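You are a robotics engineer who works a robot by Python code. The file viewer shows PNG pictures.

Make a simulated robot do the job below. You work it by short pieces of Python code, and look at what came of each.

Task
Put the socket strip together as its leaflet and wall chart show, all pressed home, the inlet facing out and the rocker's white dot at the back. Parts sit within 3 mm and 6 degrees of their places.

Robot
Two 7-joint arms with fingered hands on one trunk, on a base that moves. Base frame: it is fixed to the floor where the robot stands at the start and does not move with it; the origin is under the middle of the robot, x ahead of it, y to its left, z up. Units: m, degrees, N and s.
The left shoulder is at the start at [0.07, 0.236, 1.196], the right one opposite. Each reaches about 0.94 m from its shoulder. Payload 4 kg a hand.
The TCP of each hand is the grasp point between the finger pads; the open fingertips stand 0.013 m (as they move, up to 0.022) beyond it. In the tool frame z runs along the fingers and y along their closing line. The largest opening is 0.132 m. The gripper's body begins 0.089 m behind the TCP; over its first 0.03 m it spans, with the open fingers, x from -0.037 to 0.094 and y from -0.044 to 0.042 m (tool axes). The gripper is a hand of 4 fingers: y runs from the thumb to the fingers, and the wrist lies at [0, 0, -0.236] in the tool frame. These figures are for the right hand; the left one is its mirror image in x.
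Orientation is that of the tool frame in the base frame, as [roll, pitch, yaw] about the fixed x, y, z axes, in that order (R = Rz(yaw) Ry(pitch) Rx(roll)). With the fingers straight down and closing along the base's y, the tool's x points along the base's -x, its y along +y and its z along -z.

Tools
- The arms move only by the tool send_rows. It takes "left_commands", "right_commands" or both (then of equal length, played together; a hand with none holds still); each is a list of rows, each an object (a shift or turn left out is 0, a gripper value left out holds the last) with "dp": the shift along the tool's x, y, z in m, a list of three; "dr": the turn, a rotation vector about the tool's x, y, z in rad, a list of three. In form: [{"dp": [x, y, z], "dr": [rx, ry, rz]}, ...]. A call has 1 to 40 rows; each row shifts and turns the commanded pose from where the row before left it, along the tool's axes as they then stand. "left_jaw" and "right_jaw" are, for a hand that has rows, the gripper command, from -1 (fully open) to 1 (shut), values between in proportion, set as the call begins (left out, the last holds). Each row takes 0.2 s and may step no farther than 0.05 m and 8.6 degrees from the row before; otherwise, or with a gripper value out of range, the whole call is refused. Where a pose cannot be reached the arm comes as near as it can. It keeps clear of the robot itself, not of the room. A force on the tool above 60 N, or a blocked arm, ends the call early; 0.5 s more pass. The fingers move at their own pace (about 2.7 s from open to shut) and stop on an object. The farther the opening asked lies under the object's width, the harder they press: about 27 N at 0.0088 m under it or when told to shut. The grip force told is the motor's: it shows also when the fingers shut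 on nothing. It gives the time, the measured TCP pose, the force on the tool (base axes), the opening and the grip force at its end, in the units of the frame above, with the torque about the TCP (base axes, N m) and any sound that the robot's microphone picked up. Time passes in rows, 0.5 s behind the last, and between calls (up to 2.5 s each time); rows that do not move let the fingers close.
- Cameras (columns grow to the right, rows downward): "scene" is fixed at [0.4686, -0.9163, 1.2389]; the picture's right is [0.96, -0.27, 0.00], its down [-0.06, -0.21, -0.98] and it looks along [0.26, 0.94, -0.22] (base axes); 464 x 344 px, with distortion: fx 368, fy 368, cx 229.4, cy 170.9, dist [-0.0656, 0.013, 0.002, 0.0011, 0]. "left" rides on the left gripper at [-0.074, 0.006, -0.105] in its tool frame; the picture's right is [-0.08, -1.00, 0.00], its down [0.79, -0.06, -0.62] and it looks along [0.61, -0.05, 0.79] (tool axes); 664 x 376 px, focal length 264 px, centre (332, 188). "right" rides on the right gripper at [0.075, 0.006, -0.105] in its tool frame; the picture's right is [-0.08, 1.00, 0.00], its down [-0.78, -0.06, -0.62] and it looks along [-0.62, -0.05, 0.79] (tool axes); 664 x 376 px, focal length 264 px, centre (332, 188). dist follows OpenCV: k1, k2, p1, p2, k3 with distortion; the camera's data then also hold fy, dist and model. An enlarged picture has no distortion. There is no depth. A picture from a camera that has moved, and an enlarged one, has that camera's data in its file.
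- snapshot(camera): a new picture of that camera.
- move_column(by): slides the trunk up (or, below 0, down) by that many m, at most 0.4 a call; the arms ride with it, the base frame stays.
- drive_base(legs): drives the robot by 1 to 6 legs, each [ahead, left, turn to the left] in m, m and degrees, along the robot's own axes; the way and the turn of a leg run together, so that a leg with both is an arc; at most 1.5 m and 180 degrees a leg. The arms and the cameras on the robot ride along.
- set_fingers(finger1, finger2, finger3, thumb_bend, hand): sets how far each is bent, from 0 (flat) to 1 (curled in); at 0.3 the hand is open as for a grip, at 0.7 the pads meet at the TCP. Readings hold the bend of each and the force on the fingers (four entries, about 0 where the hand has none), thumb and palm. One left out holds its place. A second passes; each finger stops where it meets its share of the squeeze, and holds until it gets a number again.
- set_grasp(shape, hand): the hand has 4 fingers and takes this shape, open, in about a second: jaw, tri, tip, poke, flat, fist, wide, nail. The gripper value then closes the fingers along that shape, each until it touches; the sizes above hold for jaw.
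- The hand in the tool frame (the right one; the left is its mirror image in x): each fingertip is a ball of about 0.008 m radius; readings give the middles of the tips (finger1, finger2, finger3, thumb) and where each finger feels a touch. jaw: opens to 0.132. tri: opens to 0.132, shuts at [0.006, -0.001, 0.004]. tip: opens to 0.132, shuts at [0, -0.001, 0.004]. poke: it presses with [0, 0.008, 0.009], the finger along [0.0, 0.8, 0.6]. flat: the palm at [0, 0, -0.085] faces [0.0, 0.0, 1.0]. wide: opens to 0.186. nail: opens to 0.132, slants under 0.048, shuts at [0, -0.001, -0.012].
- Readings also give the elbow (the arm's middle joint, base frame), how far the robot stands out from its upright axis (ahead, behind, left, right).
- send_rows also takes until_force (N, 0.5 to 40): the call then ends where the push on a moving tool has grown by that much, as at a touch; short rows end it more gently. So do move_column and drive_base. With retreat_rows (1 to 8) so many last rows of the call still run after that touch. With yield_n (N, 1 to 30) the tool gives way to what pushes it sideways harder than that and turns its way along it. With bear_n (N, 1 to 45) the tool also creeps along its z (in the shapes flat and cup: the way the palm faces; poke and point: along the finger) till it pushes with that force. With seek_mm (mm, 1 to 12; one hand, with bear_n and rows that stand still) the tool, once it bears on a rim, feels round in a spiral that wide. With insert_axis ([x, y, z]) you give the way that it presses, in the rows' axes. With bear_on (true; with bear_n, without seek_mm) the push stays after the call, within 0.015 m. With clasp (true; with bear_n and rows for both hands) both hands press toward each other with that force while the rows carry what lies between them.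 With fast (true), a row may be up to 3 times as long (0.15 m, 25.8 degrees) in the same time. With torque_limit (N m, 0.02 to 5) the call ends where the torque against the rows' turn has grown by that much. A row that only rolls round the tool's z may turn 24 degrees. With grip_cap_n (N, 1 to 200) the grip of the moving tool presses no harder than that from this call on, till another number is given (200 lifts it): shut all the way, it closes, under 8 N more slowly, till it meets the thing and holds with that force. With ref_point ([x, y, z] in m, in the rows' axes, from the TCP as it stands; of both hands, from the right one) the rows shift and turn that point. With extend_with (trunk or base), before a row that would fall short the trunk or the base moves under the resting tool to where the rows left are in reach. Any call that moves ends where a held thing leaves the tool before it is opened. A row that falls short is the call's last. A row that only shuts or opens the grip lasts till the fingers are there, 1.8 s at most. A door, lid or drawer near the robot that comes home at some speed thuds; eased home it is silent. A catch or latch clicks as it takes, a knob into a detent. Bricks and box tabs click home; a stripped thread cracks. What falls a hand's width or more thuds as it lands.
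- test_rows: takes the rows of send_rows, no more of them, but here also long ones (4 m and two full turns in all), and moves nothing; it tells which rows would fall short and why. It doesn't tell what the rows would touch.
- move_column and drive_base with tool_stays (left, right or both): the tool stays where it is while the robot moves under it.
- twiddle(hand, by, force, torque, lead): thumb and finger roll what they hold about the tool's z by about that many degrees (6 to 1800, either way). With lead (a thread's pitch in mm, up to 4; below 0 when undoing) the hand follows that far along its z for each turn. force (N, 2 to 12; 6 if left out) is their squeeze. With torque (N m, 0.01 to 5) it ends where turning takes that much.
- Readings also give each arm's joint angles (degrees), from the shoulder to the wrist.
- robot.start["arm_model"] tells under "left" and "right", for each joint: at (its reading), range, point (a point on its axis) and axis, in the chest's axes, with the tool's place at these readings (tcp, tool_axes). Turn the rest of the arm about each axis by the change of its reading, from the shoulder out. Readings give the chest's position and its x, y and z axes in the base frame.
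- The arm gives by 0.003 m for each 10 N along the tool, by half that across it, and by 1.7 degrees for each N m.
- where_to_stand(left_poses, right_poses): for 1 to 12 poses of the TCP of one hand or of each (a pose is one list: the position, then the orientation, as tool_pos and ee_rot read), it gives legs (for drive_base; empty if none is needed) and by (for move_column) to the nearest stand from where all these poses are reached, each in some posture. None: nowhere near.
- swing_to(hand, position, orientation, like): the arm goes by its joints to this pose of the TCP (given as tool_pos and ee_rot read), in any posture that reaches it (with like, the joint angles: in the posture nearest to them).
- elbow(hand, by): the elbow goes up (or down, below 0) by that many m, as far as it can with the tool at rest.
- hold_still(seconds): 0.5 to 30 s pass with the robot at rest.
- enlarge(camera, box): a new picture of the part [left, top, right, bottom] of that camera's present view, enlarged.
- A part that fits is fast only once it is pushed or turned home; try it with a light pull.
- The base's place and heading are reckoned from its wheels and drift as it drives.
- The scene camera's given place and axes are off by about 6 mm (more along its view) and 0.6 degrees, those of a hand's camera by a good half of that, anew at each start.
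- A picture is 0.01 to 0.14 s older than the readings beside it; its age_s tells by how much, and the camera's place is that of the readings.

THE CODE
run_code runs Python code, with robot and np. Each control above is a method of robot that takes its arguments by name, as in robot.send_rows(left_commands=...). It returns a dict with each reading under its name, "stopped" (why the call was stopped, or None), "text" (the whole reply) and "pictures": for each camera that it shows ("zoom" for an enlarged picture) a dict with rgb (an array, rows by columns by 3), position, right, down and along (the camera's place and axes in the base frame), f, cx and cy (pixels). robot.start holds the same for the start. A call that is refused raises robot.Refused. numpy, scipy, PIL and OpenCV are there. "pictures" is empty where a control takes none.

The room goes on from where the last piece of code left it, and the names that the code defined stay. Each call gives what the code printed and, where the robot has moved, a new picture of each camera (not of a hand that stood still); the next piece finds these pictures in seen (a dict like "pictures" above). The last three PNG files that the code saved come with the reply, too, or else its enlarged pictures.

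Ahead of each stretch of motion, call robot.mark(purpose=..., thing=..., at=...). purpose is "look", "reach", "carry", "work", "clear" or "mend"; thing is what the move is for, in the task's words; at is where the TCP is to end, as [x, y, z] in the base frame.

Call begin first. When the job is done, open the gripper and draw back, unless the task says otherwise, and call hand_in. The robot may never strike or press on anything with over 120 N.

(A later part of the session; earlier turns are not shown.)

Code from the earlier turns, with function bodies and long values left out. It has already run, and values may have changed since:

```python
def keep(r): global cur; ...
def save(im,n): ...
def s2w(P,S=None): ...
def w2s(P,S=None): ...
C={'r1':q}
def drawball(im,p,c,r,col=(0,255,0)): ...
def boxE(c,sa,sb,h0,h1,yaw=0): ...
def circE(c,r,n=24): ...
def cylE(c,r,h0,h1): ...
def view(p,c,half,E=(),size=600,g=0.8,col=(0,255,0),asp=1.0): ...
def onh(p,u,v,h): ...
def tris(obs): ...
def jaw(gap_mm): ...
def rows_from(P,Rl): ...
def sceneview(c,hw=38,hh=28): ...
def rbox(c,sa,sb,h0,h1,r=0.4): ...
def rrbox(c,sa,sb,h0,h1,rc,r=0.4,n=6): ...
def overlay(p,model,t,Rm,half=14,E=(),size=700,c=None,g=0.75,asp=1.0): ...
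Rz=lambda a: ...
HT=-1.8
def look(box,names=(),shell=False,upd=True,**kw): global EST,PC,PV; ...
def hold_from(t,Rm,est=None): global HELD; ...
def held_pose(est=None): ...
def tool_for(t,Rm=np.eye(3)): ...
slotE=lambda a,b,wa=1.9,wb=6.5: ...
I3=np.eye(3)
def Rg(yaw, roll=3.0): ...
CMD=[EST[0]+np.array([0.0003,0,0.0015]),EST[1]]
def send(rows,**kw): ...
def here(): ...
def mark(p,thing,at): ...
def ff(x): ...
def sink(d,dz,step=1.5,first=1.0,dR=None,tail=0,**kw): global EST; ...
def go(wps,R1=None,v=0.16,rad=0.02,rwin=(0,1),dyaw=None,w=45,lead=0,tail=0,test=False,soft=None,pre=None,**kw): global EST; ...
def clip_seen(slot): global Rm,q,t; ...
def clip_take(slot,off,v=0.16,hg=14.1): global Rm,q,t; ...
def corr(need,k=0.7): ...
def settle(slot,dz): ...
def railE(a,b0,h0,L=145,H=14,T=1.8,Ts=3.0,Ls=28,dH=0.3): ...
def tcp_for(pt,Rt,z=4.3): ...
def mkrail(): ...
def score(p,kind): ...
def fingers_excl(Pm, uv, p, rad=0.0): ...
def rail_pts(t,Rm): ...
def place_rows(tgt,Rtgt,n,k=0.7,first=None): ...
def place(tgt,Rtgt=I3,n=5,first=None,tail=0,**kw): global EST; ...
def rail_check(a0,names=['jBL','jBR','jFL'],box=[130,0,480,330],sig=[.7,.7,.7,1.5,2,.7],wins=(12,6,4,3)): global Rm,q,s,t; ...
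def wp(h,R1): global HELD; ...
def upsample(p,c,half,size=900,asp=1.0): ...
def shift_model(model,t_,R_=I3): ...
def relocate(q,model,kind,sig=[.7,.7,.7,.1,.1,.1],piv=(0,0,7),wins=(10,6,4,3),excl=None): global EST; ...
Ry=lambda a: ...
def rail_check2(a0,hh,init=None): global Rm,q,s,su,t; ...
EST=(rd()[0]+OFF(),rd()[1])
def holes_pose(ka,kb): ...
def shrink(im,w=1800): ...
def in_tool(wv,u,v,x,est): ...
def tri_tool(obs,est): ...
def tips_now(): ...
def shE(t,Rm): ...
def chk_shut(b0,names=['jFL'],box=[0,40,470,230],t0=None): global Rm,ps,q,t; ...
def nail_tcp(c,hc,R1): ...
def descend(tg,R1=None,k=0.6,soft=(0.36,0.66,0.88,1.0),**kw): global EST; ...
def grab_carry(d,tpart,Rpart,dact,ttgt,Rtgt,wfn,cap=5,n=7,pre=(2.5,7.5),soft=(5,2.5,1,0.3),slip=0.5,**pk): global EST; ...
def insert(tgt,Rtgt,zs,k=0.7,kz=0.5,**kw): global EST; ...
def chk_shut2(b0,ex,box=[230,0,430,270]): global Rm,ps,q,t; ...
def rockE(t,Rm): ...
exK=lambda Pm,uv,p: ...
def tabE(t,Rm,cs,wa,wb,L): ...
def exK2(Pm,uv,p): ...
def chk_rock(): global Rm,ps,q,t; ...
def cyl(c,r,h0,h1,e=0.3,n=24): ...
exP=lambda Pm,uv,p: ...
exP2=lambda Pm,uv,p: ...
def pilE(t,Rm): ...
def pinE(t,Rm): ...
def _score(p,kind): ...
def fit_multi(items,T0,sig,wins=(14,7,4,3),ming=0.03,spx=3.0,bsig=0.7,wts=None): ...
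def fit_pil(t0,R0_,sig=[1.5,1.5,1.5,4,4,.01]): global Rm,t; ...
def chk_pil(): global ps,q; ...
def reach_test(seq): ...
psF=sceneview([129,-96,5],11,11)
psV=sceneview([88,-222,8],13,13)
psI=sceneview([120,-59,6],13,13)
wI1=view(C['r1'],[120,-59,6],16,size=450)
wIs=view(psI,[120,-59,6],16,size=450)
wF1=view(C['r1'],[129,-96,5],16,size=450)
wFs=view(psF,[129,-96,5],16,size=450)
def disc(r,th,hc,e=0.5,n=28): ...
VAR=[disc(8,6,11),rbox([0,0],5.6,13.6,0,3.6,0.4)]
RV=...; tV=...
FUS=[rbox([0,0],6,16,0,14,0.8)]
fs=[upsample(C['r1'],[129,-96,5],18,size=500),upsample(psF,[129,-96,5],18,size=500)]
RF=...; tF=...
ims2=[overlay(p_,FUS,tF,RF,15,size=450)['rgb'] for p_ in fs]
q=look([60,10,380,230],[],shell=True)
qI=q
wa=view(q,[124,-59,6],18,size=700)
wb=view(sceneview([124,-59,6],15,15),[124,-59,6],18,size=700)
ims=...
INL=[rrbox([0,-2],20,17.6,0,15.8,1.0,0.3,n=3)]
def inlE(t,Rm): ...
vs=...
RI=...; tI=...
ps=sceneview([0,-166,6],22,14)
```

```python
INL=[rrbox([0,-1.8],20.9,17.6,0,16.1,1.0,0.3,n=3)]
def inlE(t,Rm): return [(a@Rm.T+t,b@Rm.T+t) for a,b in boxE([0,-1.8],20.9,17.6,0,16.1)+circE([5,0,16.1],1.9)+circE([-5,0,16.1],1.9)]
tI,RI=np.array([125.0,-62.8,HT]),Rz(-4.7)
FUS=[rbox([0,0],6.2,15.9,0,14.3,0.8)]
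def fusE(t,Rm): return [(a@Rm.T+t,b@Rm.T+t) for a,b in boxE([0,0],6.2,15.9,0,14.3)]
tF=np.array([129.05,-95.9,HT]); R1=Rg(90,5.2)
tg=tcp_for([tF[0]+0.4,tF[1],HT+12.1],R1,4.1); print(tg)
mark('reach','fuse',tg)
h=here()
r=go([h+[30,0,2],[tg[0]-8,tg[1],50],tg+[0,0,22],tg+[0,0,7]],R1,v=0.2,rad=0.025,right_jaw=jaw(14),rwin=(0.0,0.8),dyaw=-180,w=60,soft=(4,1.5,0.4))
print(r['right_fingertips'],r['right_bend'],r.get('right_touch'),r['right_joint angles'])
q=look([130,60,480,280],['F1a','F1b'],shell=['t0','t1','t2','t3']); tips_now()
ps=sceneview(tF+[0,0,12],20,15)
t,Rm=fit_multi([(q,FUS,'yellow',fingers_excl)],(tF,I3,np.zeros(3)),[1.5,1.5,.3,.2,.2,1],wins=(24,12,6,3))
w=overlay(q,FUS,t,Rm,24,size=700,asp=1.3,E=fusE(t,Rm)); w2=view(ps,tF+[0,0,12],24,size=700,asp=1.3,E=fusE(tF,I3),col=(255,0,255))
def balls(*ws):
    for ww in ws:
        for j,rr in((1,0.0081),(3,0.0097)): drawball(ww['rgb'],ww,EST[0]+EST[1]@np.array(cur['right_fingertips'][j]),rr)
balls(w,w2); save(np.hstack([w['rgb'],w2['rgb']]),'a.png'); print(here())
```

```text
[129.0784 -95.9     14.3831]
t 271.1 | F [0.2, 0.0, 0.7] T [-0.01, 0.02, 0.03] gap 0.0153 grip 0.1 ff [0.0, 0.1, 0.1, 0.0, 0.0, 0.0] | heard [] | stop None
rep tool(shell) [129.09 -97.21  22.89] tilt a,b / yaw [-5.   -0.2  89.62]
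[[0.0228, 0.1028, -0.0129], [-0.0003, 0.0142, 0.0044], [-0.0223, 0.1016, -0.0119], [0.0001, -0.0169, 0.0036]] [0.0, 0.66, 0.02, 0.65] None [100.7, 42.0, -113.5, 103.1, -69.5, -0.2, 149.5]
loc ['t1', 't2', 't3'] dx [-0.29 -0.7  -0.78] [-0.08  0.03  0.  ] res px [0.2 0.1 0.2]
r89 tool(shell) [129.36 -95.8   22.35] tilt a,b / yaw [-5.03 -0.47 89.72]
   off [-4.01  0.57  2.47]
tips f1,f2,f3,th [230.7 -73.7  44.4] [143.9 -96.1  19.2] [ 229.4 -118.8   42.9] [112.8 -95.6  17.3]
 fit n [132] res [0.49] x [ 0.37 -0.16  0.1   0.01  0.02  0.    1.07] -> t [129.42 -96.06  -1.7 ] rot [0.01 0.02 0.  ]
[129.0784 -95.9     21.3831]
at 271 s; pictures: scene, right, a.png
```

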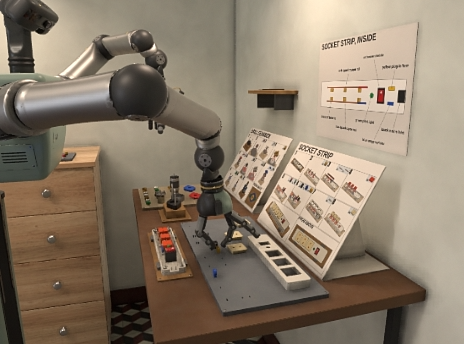

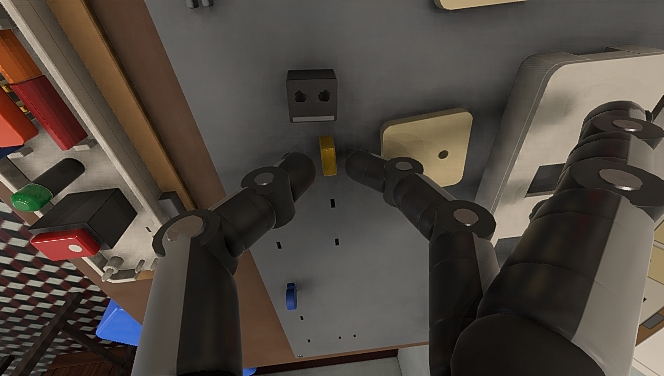

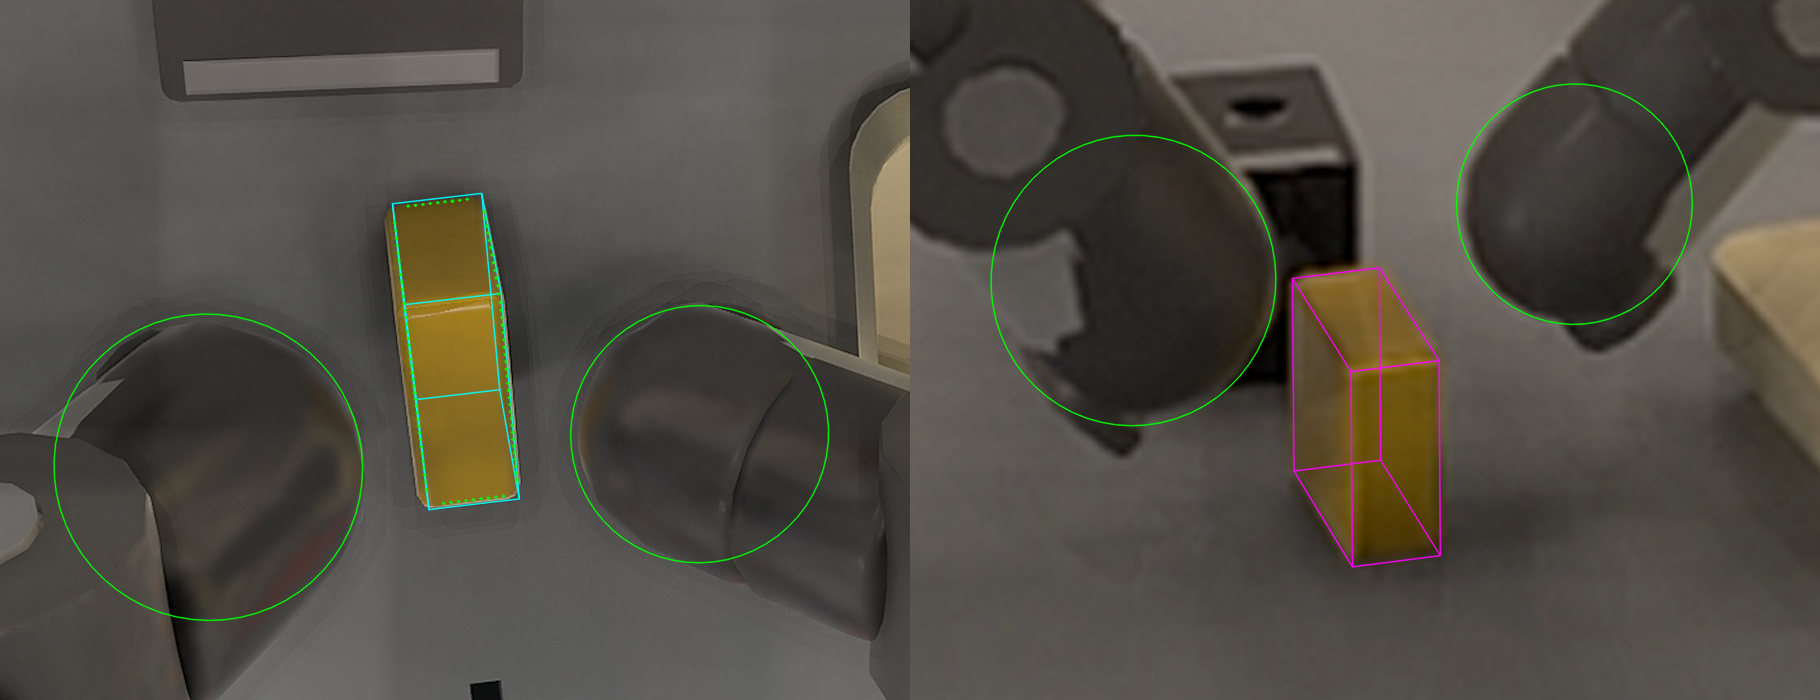

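```python
r=descend([129.3,-95.9,14.5],soft=(0.42,0.78,1.0))
q=look([230,100,430,250],[],shell=['t0','t1','t2','t3']); tips_now()
w=view(q,tF+[0,0,10],24,size=600,asp=1.3,E=fusE(tF,I3),col=(255,0,255)); balls(w); im1=w['rgb']
e=w2s(EST[0])-[129.3,-95.9,14.5]; print('err',e.round(2))
if np.abs(e).max()<1.3:
    mark('carry','fuse',[13,-141,20])
    r=grab_carry(-0.7*e,tF,I3,-0.7*e,[13,-141,10.0],I3,lambda h,g:[h+[-3,-1,32],g+[10,0,20]],cap=14,n=4,pre=(3,9),slip=0,v=0.16,rad=0.018,rwin=(0.1,0.8),w=45)
    q=look([230,20,430,260],[],shell=True); tips_now()
    t0,R0_=held_pose(); ps=sceneview(t0+[0,0,4],19,17)
    SLF=slotE(13,-137,1.5,3.8)+slotE(13,-145,1.5,3.8)
    w=view(q,t0+[0,0,4],24,size=800,asp=1.0,E=fusE(t0,R0_)+SLF,col=(255,0,255)); w2=view(ps,t0+[0,0,4],24,size=800,asp=1.0,E=fusE(t0,R0_)+SLF,col=(255,0,255))
    save(np.hstack([w['rgb'],w2['rgb']]),'a.png'); print(here(),t0,r['right_joint angles'])
save(im1,'b.png')
```

```text
t 271.9 | F [-0.3, 0.1, -0.3] T [0.02, 0.02, 0.0] gap 0.0153 grip 0.0 ff [0.1, 0.0, 0.0, 0.0, 0.0, 0.0] | heard [] | stop None
rep tool(shell) [129.   -96.42  14.52] tilt a,b / yaw [-5.   -0.2  89.62]
  want [129.3 -95.9  14.5] cmd [129.19 -95.94  14.02] None
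loc ['t2'] dx [ 0.44 -0.41  0.03] [-0.02 -0.02  0.  ] res px [0.]
r90 tool(shell) [129.21 -95.37  14.24] tilt a,b / yaw [-5.05 -0.43 89.75]
   off [-3.2  -0.12  2.26]
tips f1,f2,f3,th [230.6 -73.2  36.3] [143.7 -95.7  11.1] [ 229.3 -118.3   34.9] [112.7 -95.2   9.2]
err [-0.09  0.53 -0.26]
held in tool [-0.28 -1.65 16.14] [-0.41  5.05 90.25]
17 rows; goal [  13.22 -140.84   26.22]
t 276.0 | F [0.8, 0.0, -0.1] T [0.0, 0.0, 0.0] gap 0.0052 grip 13.5 ff [0.1, 12.0, 0.0, 0.0, 12.0, 0.0] | heard [] | stop None
rep tool(shell) [  13.59 -141.76   26.52] tilt a,b / yaw [-4.7  -0.5  89.72]
  touch [None, [0.0004, 0.0029, 0.0037], None, [0.0, -0.0043, 0.0032]] [0.27, 0.7, 0.27, 0.68] [[0.0229, 0.0777, 0.004], [-0.0002, 0.0078, 0.0044], [-0.0227, 0.0767, 0.0036], [-0.0004, -0.011, 0.0028]]
loc ['v2'] dx [ 0.22 -0.93 -0.03] [-0.03 -0.01 -0.01] res px [0.]
r91 tool(shell) [  13.14 -141.39   26.4 ] tilt a,b / yaw [-4.82 -0.57 89.65]
   off [-3.38  0.37  1.96]
tips f1,f2,f3,th [  91.  -119.    29.2] [  21.3 -141.6   22.7] [  89.7 -164.6   29. ] [   2.4 -141.7   22.7]
[  13.2237 -140.8396   26.2209] [  12.855  -141.5121   10.1782] [103.1, 59.5, -115.2, 126.8, -72.4, -7.2, 154.6]
at 276 s; pictures: scene, right, a.png, b.png
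```

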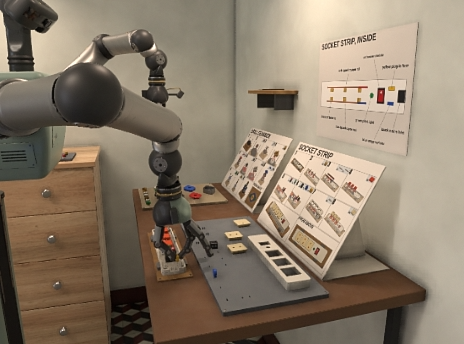

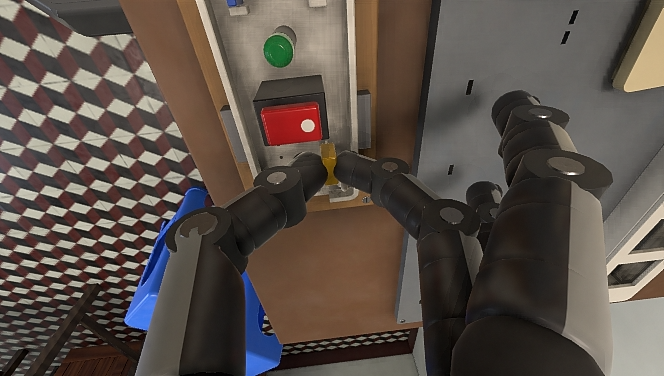

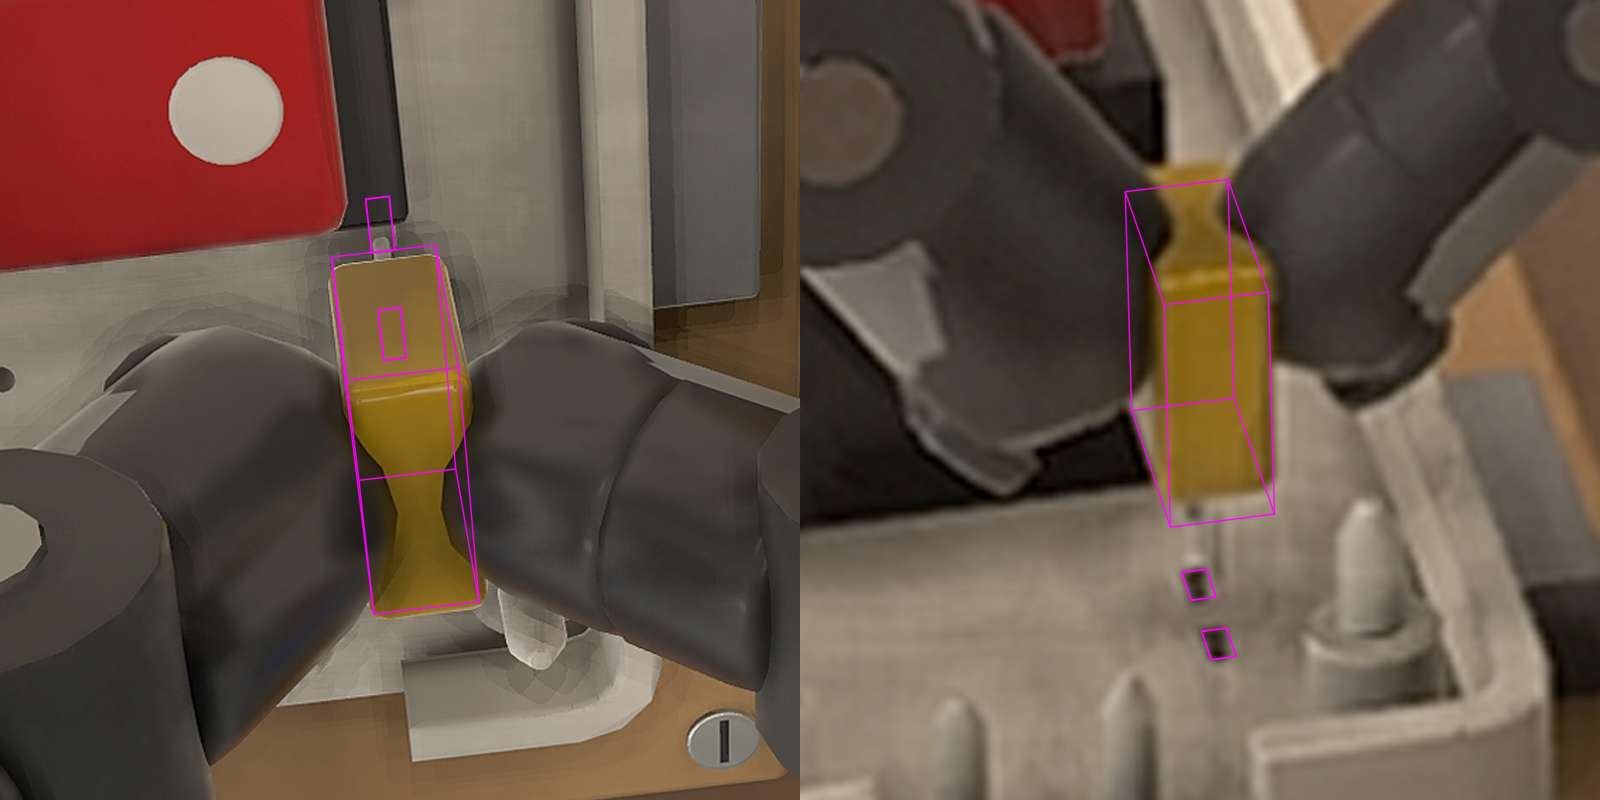

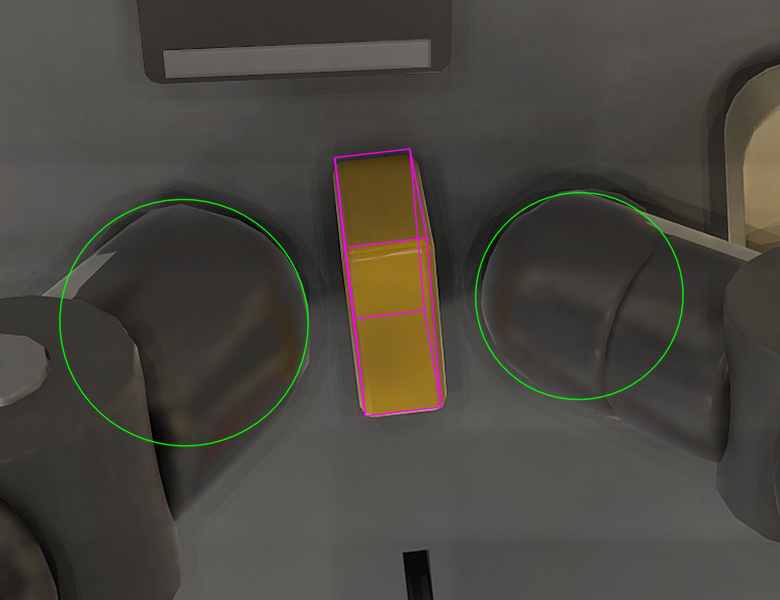

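```python
FUS=[rbox([0,0],6.8,15.9,0,14.3,0.8)]
def fusE(t,Rm): return [(a@Rm.T+t,b@Rm.T+t) for a,b in boxE([0,0],6.8,15.9,0,14.3)]
def fit_fus(t0,R0_,sig=[1.5,1.5,1.5,2,2,2]):
    global t,Rm
    psu=upsample(ps,t0+[0,0,6],22,size=600)
    t,Rm=fit_multi([(q,FUS,'yellow',lambda Pm,uv,p:(Pm[:,2]>7)&(Pm[:,1]>-6.5)),(psu,FUS,'yellow',lambda Pm,uv,p:((Pm[:,2]>6)&(Pm[:,2]<13))|((Pm[:,2]>=13)&(Pm[:,1]<6.5)))],(t0,R0_,np.array([0,0,12.])),sig,wins=(24,12,6,4),ming=0.02)
    E=fusE(t,Rm)+SLF+tabE(t,Rm,[(0,4),(0,-4)],0.8,3,6)
    w=view(q,t+[0,0,4],16,size=640,asp=1.0,E=E,col=(255,0,255)); w2=view(ps,t+[0,0,3],16,size=640,asp=1.0,E=E,col=(255,0,255)); w3=view(ps,t+[0,0,3],16,size=640,asp=1.0)
    save(np.hstack([w['rgb'],w2['rgb'],w3['rgb']]),'a.png')
    for s in(-4,4): print((Rm@np.array([0,s,-6.])+t).round(2))
q=look([250,60,500,240],['jBR'],shell=['v1','v2','t0','t1']); tips_now()
t0,R0_=held_pose(); fit_fus(t0+[0,0,1],R0_)
```

```text
loc ['v2', 't0', 't1', 'jBR'] dx [ 0.   -1.26  0.24] [ 0.07 -0.07  0.05] res px [0.1 0.3 0.6 0.1]
r92 tool(shell) [  13.07 -141.48   26.1 ] tilt a,b / yaw [-4.82 -0.46 89.73]
   off [-3.45  0.28  1.67]
tips f1,f2,f3,th [  90.9 -119.    28.8] [  21.2 -141.7   22.4] [  89.7 -164.6   28.8] [   2.3 -141.8   22.4]
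 fit n [79, 51] res [0.57, 0.78] x [ 0.1   0.32  0.57  1.32  0.58 -0.61 -0.17 -0.42] -> t [  12.77 -141.04   11.46] rot [ 1.35  0.81 -0.61]
[  12.64 -144.89    5.37]
[  12.73 -136.9     5.56]
at 276 s; pictures: a.png
```

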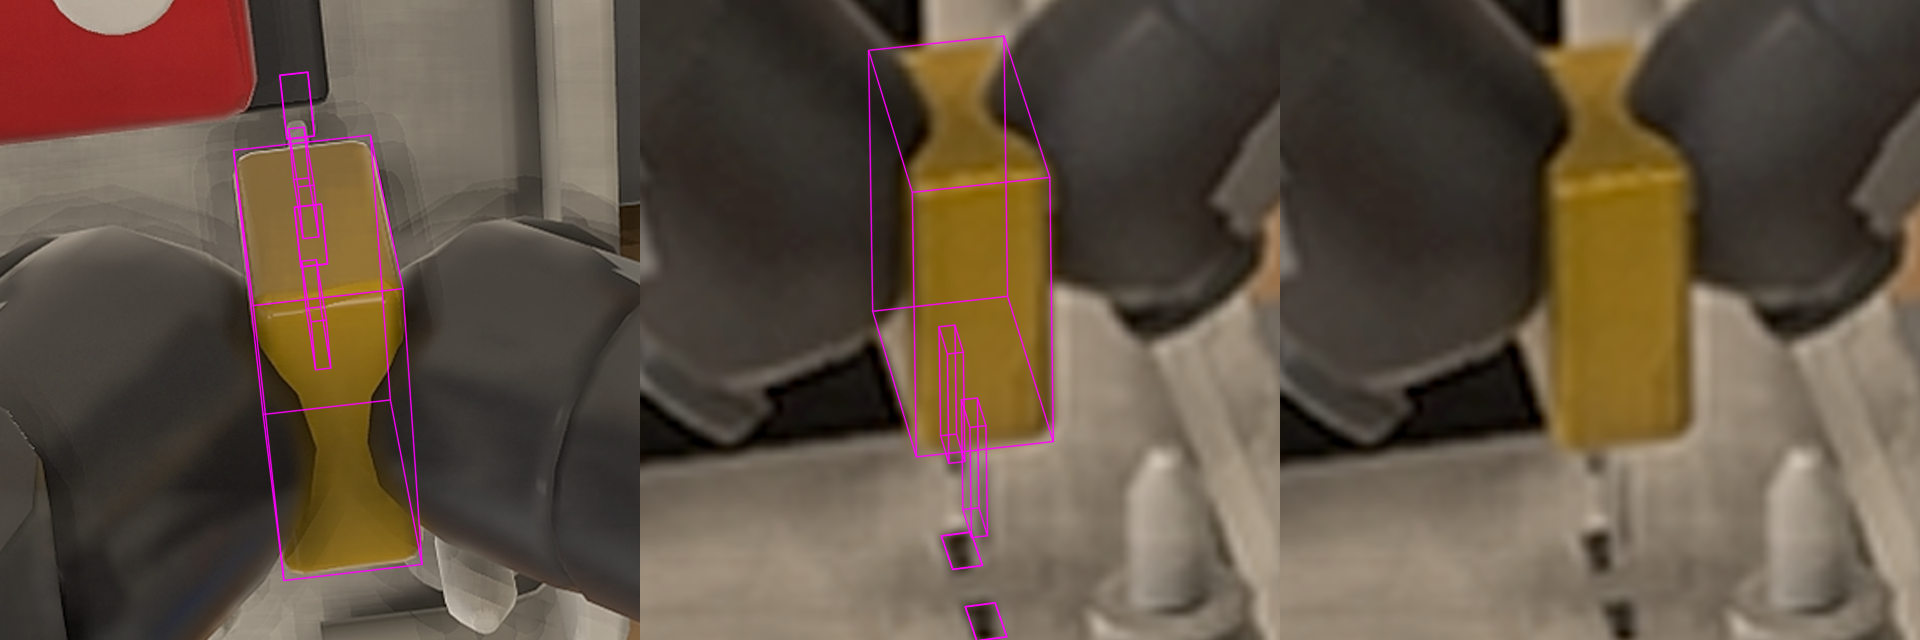

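```python
hold_from(t,Rm)
r=insert([13,-141],I3,[10.0,8.4,7.3,7.0],until_force=3)
def chk_fus():
    global q,ps
    q=look([250,60,500,240],['jBR'],shell=['v1','v2','t0','t1']); tips_now()
    t0,R0_=held_pose(); ps=sceneview(t0+[0,0,4],14,14); fit_fus(t0,R0_,sig=[.7,.7,.7,1.5,1.5,1]); print('cmd',here().round(2))
chk_fus()
```

```text
held in tool [ 0.33 -1.53 14.57] [ 0.86  5.63 89.65]
  shift [-0.08 -0.06 -0.05] from part h 11.46
t 277.0 | F [0.1, -0.3, 0.8] T [0.03, -0.03, 0.0] gap 0.0052 grip 14.1 ff [0.1, 12.1, 0.0, 0.1, 12.1, 0.0] | heard [] | stop None
rep tool(shell) [  14.53 -140.49   21.58] tilt a,b / yaw [-5.7   0.8  90.22]
  part [  14.45 -140.37    6.92] [None, [0.0002, 0.0029, 0.0041], None, [0.0005, -0.0036, 0.0039]]
loc ['v2', 't0', 't1', 'jBR'] dx [-0.7  -0.22 -0.1 ] [ 0.07 -0.07 -0.07] res px [0.  0.2 0.6 0.2]
r93 tool(shell) [  13.06 -141.23   21.86] tilt a,b / yaw [-5.75  0.9  90.21]
   off [-4.25 -0.12  2.46]
tips f1,f2,f3,th [  90.7 -118.    25.3] [  21.3 -141.5   18.3] [  89.8 -163.6   26.3] [   2.4 -141.7   18. ]
 fit n [64, 56] res [0.4, 0.84] x [ 0.06 -0.09  0.01 -0.18  0.08  0.16 -0.37 -0.58] -> t [  13.03 -141.26    7.22] rot [-0.18 -0.05  0.03]
[  13.04 -145.28    1.23]
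[  13.04 -137.28    1.21]
cmd [  13.15 -140.9    21.71]
at 277 s; pictures: scene, right, a.png
```

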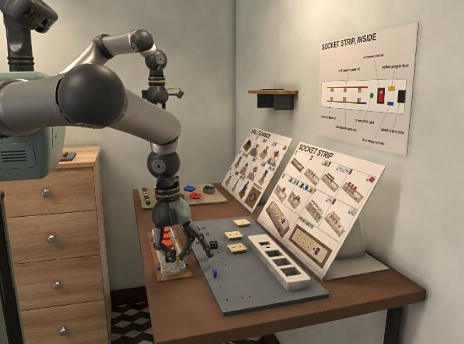

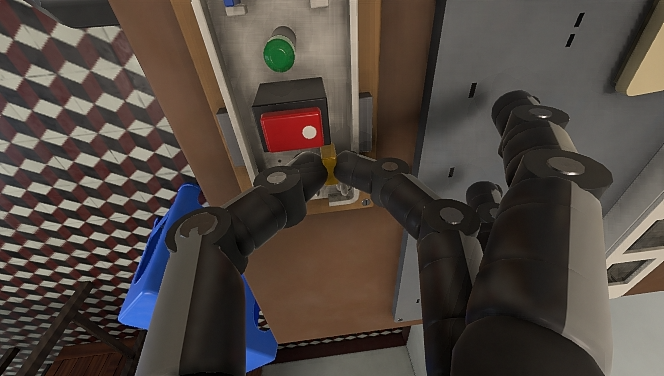

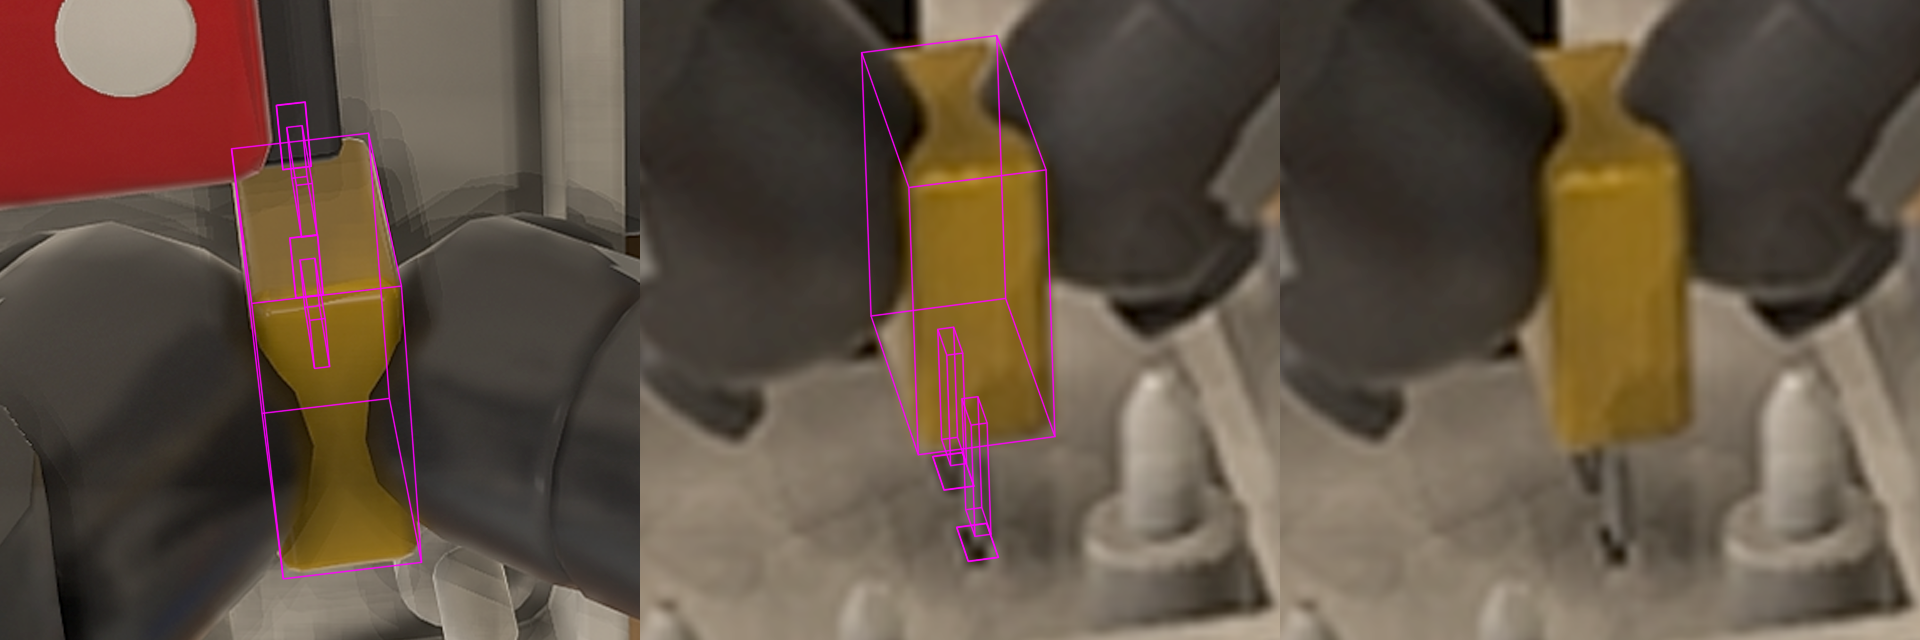

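```python
hold_from(t,Rm)
mark('work','fuse',tool_for(np.array([13,-141,0.]),I3)[0])
r=insert([12.88,-141],I3,[6.7,5.7,4.6,3.4,2.2,1.2],k=0.5,until_force=7); print(r['right_fingertips'])
chk_fus()
```

```text
held in tool [ 0.2  -1.49 14.56] [ 0.7   5.71 89.82]
  shift [-0.18  0.05  0.08] from part h 7.22
t 278.4 | F [0.4, 0.7, 6.6] T [0.0, 0.0, 0.02] gap 0.0053 grip 14.1 ff [0.0, 13.5, 0.1, 0.0, 13.8, 0.0] | heard [] | stop None
rep tool(shell) [  14.35 -140.25   19.51] tilt a,b / yaw [-5.7   0.8  90.22]
  part [  14.31 -140.25    4.87] [None, [-0.0002, 0.0029, 0.0042], None, [0.0009, -0.0042, 0.0027]]
[[0.0229, 0.0777, 0.004], [-0.0002, 0.0078, 0.0044], [-0.0227, 0.0767, 0.0036], [0.0006, -0.0101, 0.0017]]
loc ['t0', 't1', 'jBR'] dx [-0.66 -0.16  1.06] [ 0.05 -0.06 -0.02] res px [0.2 0.8 0.2]
r94 tool(shell) [  13.13 -140.84   18.54] tilt a,b / yaw [-5.81  0.93 90.16]
   off [-4.38 -0.72  1.5 ]
tips f1,f2,f3,th [  90.8 -117.7   22.1] [  21.3 -141.1   15. ] [  89.9 -163.2   23.1] [   3.2 -140.3   15.8]
 fit n [51, 84] res [0.92, 3.09] x [ 0.58 -0.06  0.63 -0.27 -0.35 -1.71 -0.12 -0.5 ] -> t [  13.76 -140.99    4.53] rot [-0.47 -0.46 -1.73]
[  13.69 -145.04   -1.43]
[  13.93 -137.04   -1.5 ]
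cmd [  12.96 -140.85   15.77]
at 278 s; pictures: scene, right, a.png
```

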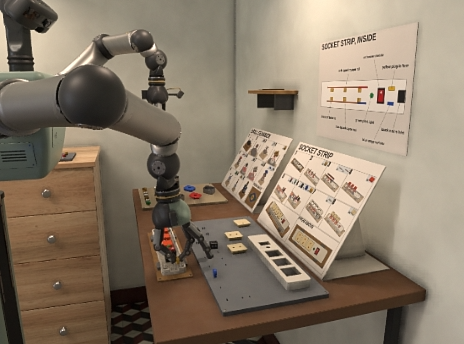

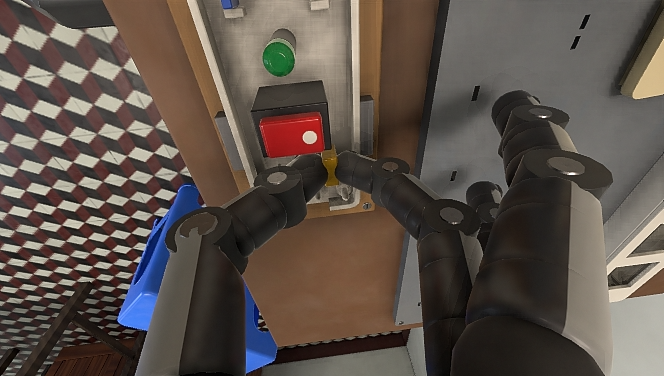

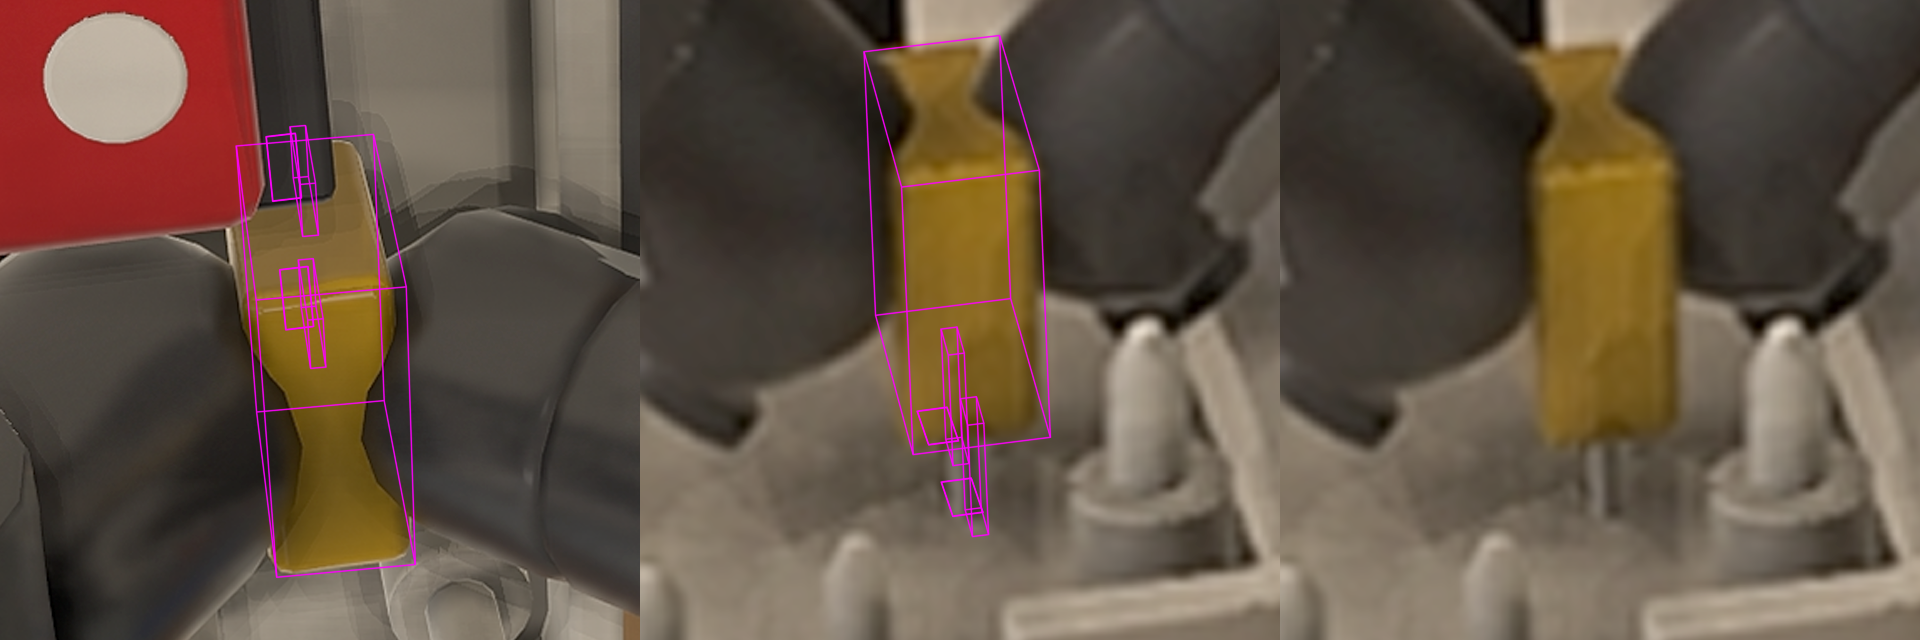

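```python
r=sink([-0.1,0,0],3.0,step=1.0,first=1.0,until_force=9); print(r.get('right_touch'),r['right_fingertips'])
q=look([250,60,500,240],['jBR'],shell=['v1','v2','t0','t1']); tips_now()
ps=sceneview([13,-141,8],14,14)
def show_fus(hs):
    ims=[view(ps,[13,-141,7],16,size=640,E=fusE(np.array([13,-141,h_]),I3)+SLF if h_ is not None else (),col=(255,0,255))['rgb'] for h_ in hs]
    return np.hstack(ims)
save(show_fus([None,3.0,0.0]),'a.png')
```

```text
t 279.3 | F [0.0, -1.1, 10.5] T [0.02, -0.04, -0.02] gap 0.0054 grip 13.5 ff [0.1, 17.2, 0.1, 0.1, 15.2, 0.0] | heard [] | stop None
rep tool(shell) [  13.36 -139.91   17.51] tilt a,b / yaw [-5.8   0.9  90.22]
[None, [0.0005, 0.004, 0.005], None, [0.0004, -0.004, 0.0026]] [[0.0229, 0.0777, 0.004], [-0.0002, 0.0078, 0.0044], [-0.0227, 0.0767, 0.0036], [0.0006, -0.0101, 0.0017]]
loc ['t0', 't1', 'jBR'] dx [ 0.01 -0.17  0.38] [ 0.04 -0.08 -0.05] res px [0.2 1.  0.2]
r95 tool(shell) [  12.92 -140.38   16.86] tilt a,b / yaw [-5.87  0.92 90.19]
   off [-3.69 -0.27  1.87]
tips f1,f2,f3,th [  90.5 -117.2   20.5] [  21.1 -140.6   13.3] [  89.7 -162.8   21.5] [   3.  -139.9   14.1]
at 279 s; pictures: scene, a.png
```

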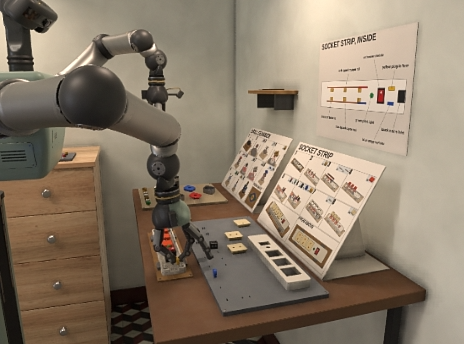

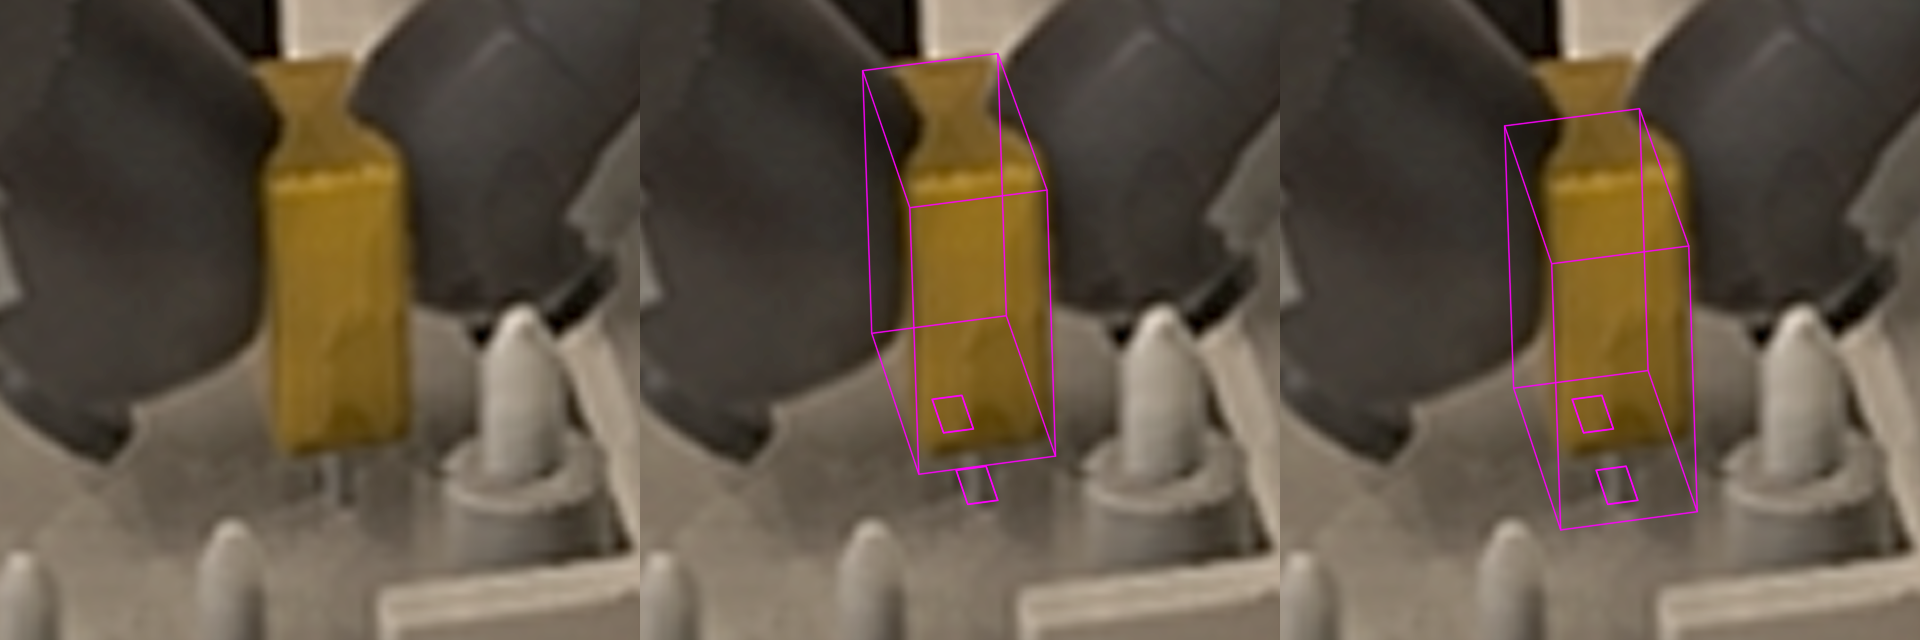

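```python
h=here(); mark('clear','fuse',[-1,-141,33])
P=[CMD[0]]+[s2w(h+[0,0,z]) for z in(2.6,4.3,4.9)]
r=send(rows_from(P,[CMD[1]]*4),right_jaw=1.0,grip_cap_n=3); print(r.get('right_touch'),r['right_fingertips'])
h=here(); print(h)
pts=[[0,0,0.8],[0,0,3.5],[0,0,9],[-1,0,14.5],[-5,0,16.8],[-10.5,0,16.5],[-13.4,0,15.6],[-13.9,0,15.2]]
P=[CMD[0]]+[s2w(h+p_) for p_ in pts]
r=send(rows_from(P,[CMD[1]]*len(P)),right_jaw=jaw(14),grip_cap_n=25); print(r.get('right_touch'),r['right_fingertips'])
q=look([250,60,530,240],['jBR'],shell=['v1','v2','t0','t1']); tips_now()
ps=sceneview([13,-141,12],17,15)
w=view(ps,[13,-141,14],20,size=700,E=fusE(np.array([13,-141,3.6]),I3)+SLF,col=(255,0,255)); w2=view(ps,[13,-141,14],20,size=700); balls(w); save(np.hstack([w['rgb'],w2['rgb']]),'a.png'); print(here())
```

```text
t 280.4 | F [-0.9, 0.8, 2.2] T [-0.04, -0.01, 0.03] gap 0.0045 grip 3.1 ff [0.1, 4.4, 0.0, 0.0, 4.1, 0.0] | heard [] | stop None
[None, [-0.0004, 0.0039, 0.0052], None, [0.0001, -0.0049, 0.0034]] [[0.023, 0.0832, 0.001], [0.0007, 0.0086, 0.0048], [-0.0228, 0.0825, 0.0005], [0.0015, -0.0117, 0.0026]]
[  12.8625 -140.8536   17.6651]
t 283.1 | F [0.2, 0.0, -0.4] T [-0.01, -0.04, 0.02] gap 0.0143 grip 0.1 ff [0.0, 0.1, 0.1, 0.0, 0.0, 0.1] | heard [] | stop None
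None [[0.0233, 0.1031, -0.0115], [-0.001, 0.0149, 0.0041], [-0.0233, 0.1013, -0.0106], [-0.0003, -0.0174, 0.004]]
loc ['v2', 't0', 't1'] dx [ 0.44 -0.58  0.28] [ 0.17 -0.13 -0.03] res px [0.1 0.2 0.3]
r96 tool(shell) [  -0.85 -141.     32.71] tilt a,b / yaw [-5.7   0.61 90.17]
   off [-3.14 -0.15  1.77]
tips f1,f2,f3,th [ 100.5 -117.2   54.1] [  14.4 -142.    30.1] [  99.  -163.8   53.6] [ -17.8 -141.4   27. ]
[  -1.0375 -140.8536   32.8651]
at 283 s; pictures: scene, right, a.png
```

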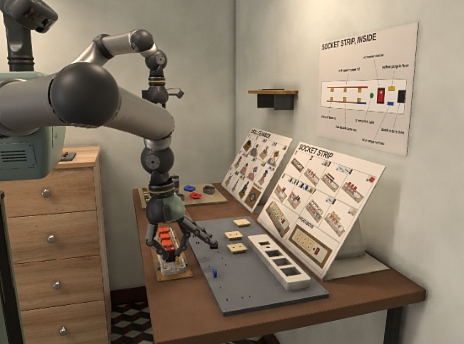

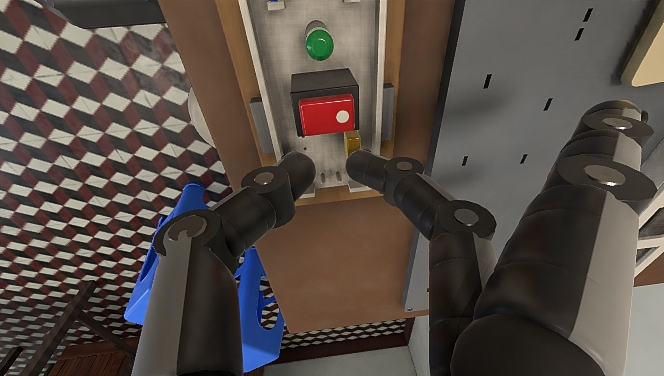

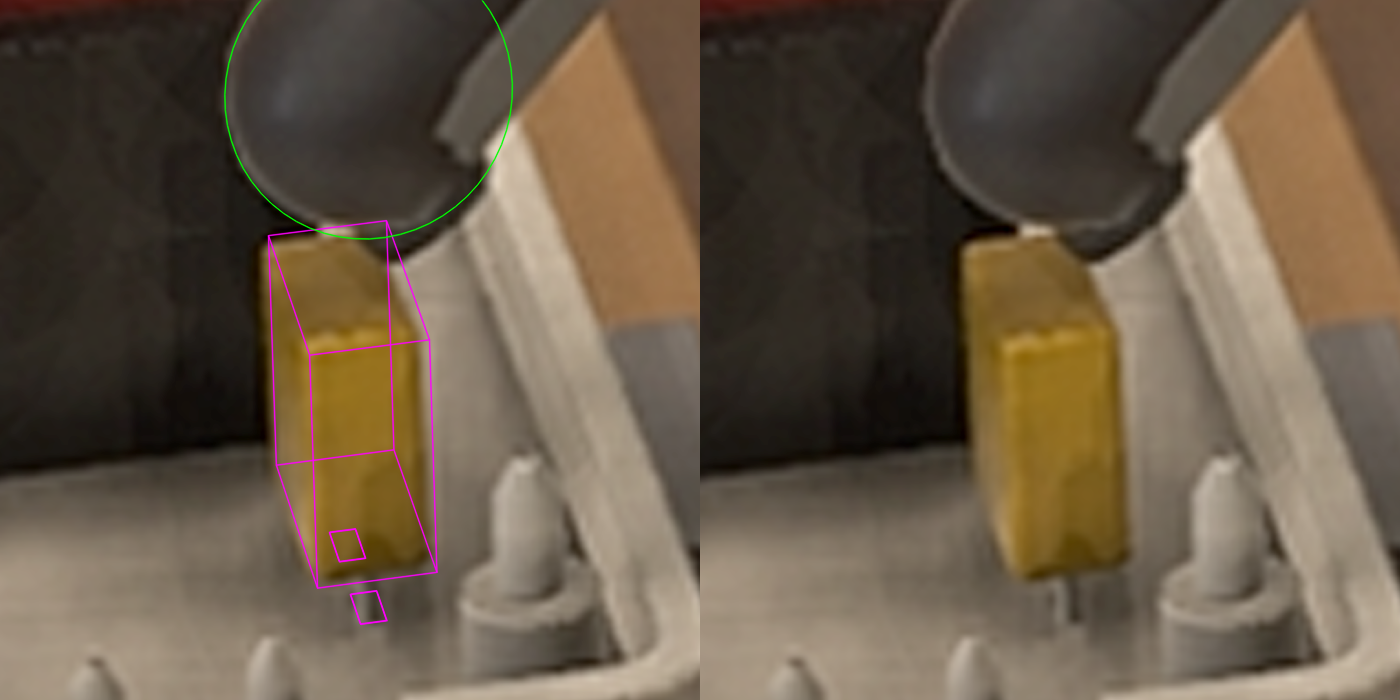

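```python
mark('work','fuse',[-2.8,-140.5,27])
r=sink([-1.8,0.5,0],12.5,step=1.7,first=1.2,until_force=16); print(r.get('right_touch'),r['right_fingertips'])
ps=sceneview([13,-141,10],17,15)
w=view(ps,[13,-141,10],18,size=700,E=fusE(np.array([13,-141,0]),I3)+SLF,col=(255,0,255)); w2=view(ps,[13,-141,10],18,size=700); save(np.hstack([w['rgb'],w2['rgb']]),'a.png'); print(here())
```

```text
t 285.5 | F [-1.3, -1.6, 8.0] T [-0.04, -0.14, -0.02] gap 0.012 grip 0.0 ff [0.1, 7.2, 0.0, 0.1, 0.1, 0.0] | heard [] | stop stopped in row 8 (right hand): the force on the tool changed by as much as was asked; the commanded pose now lies on the row's line, as far along as the tool got
rep tool(shell) [  -2.78 -140.34   31.96] tilt a,b / yaw [-6.2   0.7  90.02]
[None, [-0.0032, 0.0158, 0.0157], None, None] [[0.0233, 0.1031, -0.0115], [0.0007, 0.0167, 0.0078], [-0.0233, 0.1013, -0.0106], [-0.0003, -0.0174, 0.004]]
[  -2.7779 -140.3432   31.957 ]
at 285 s; pictures: scene, a.png
```

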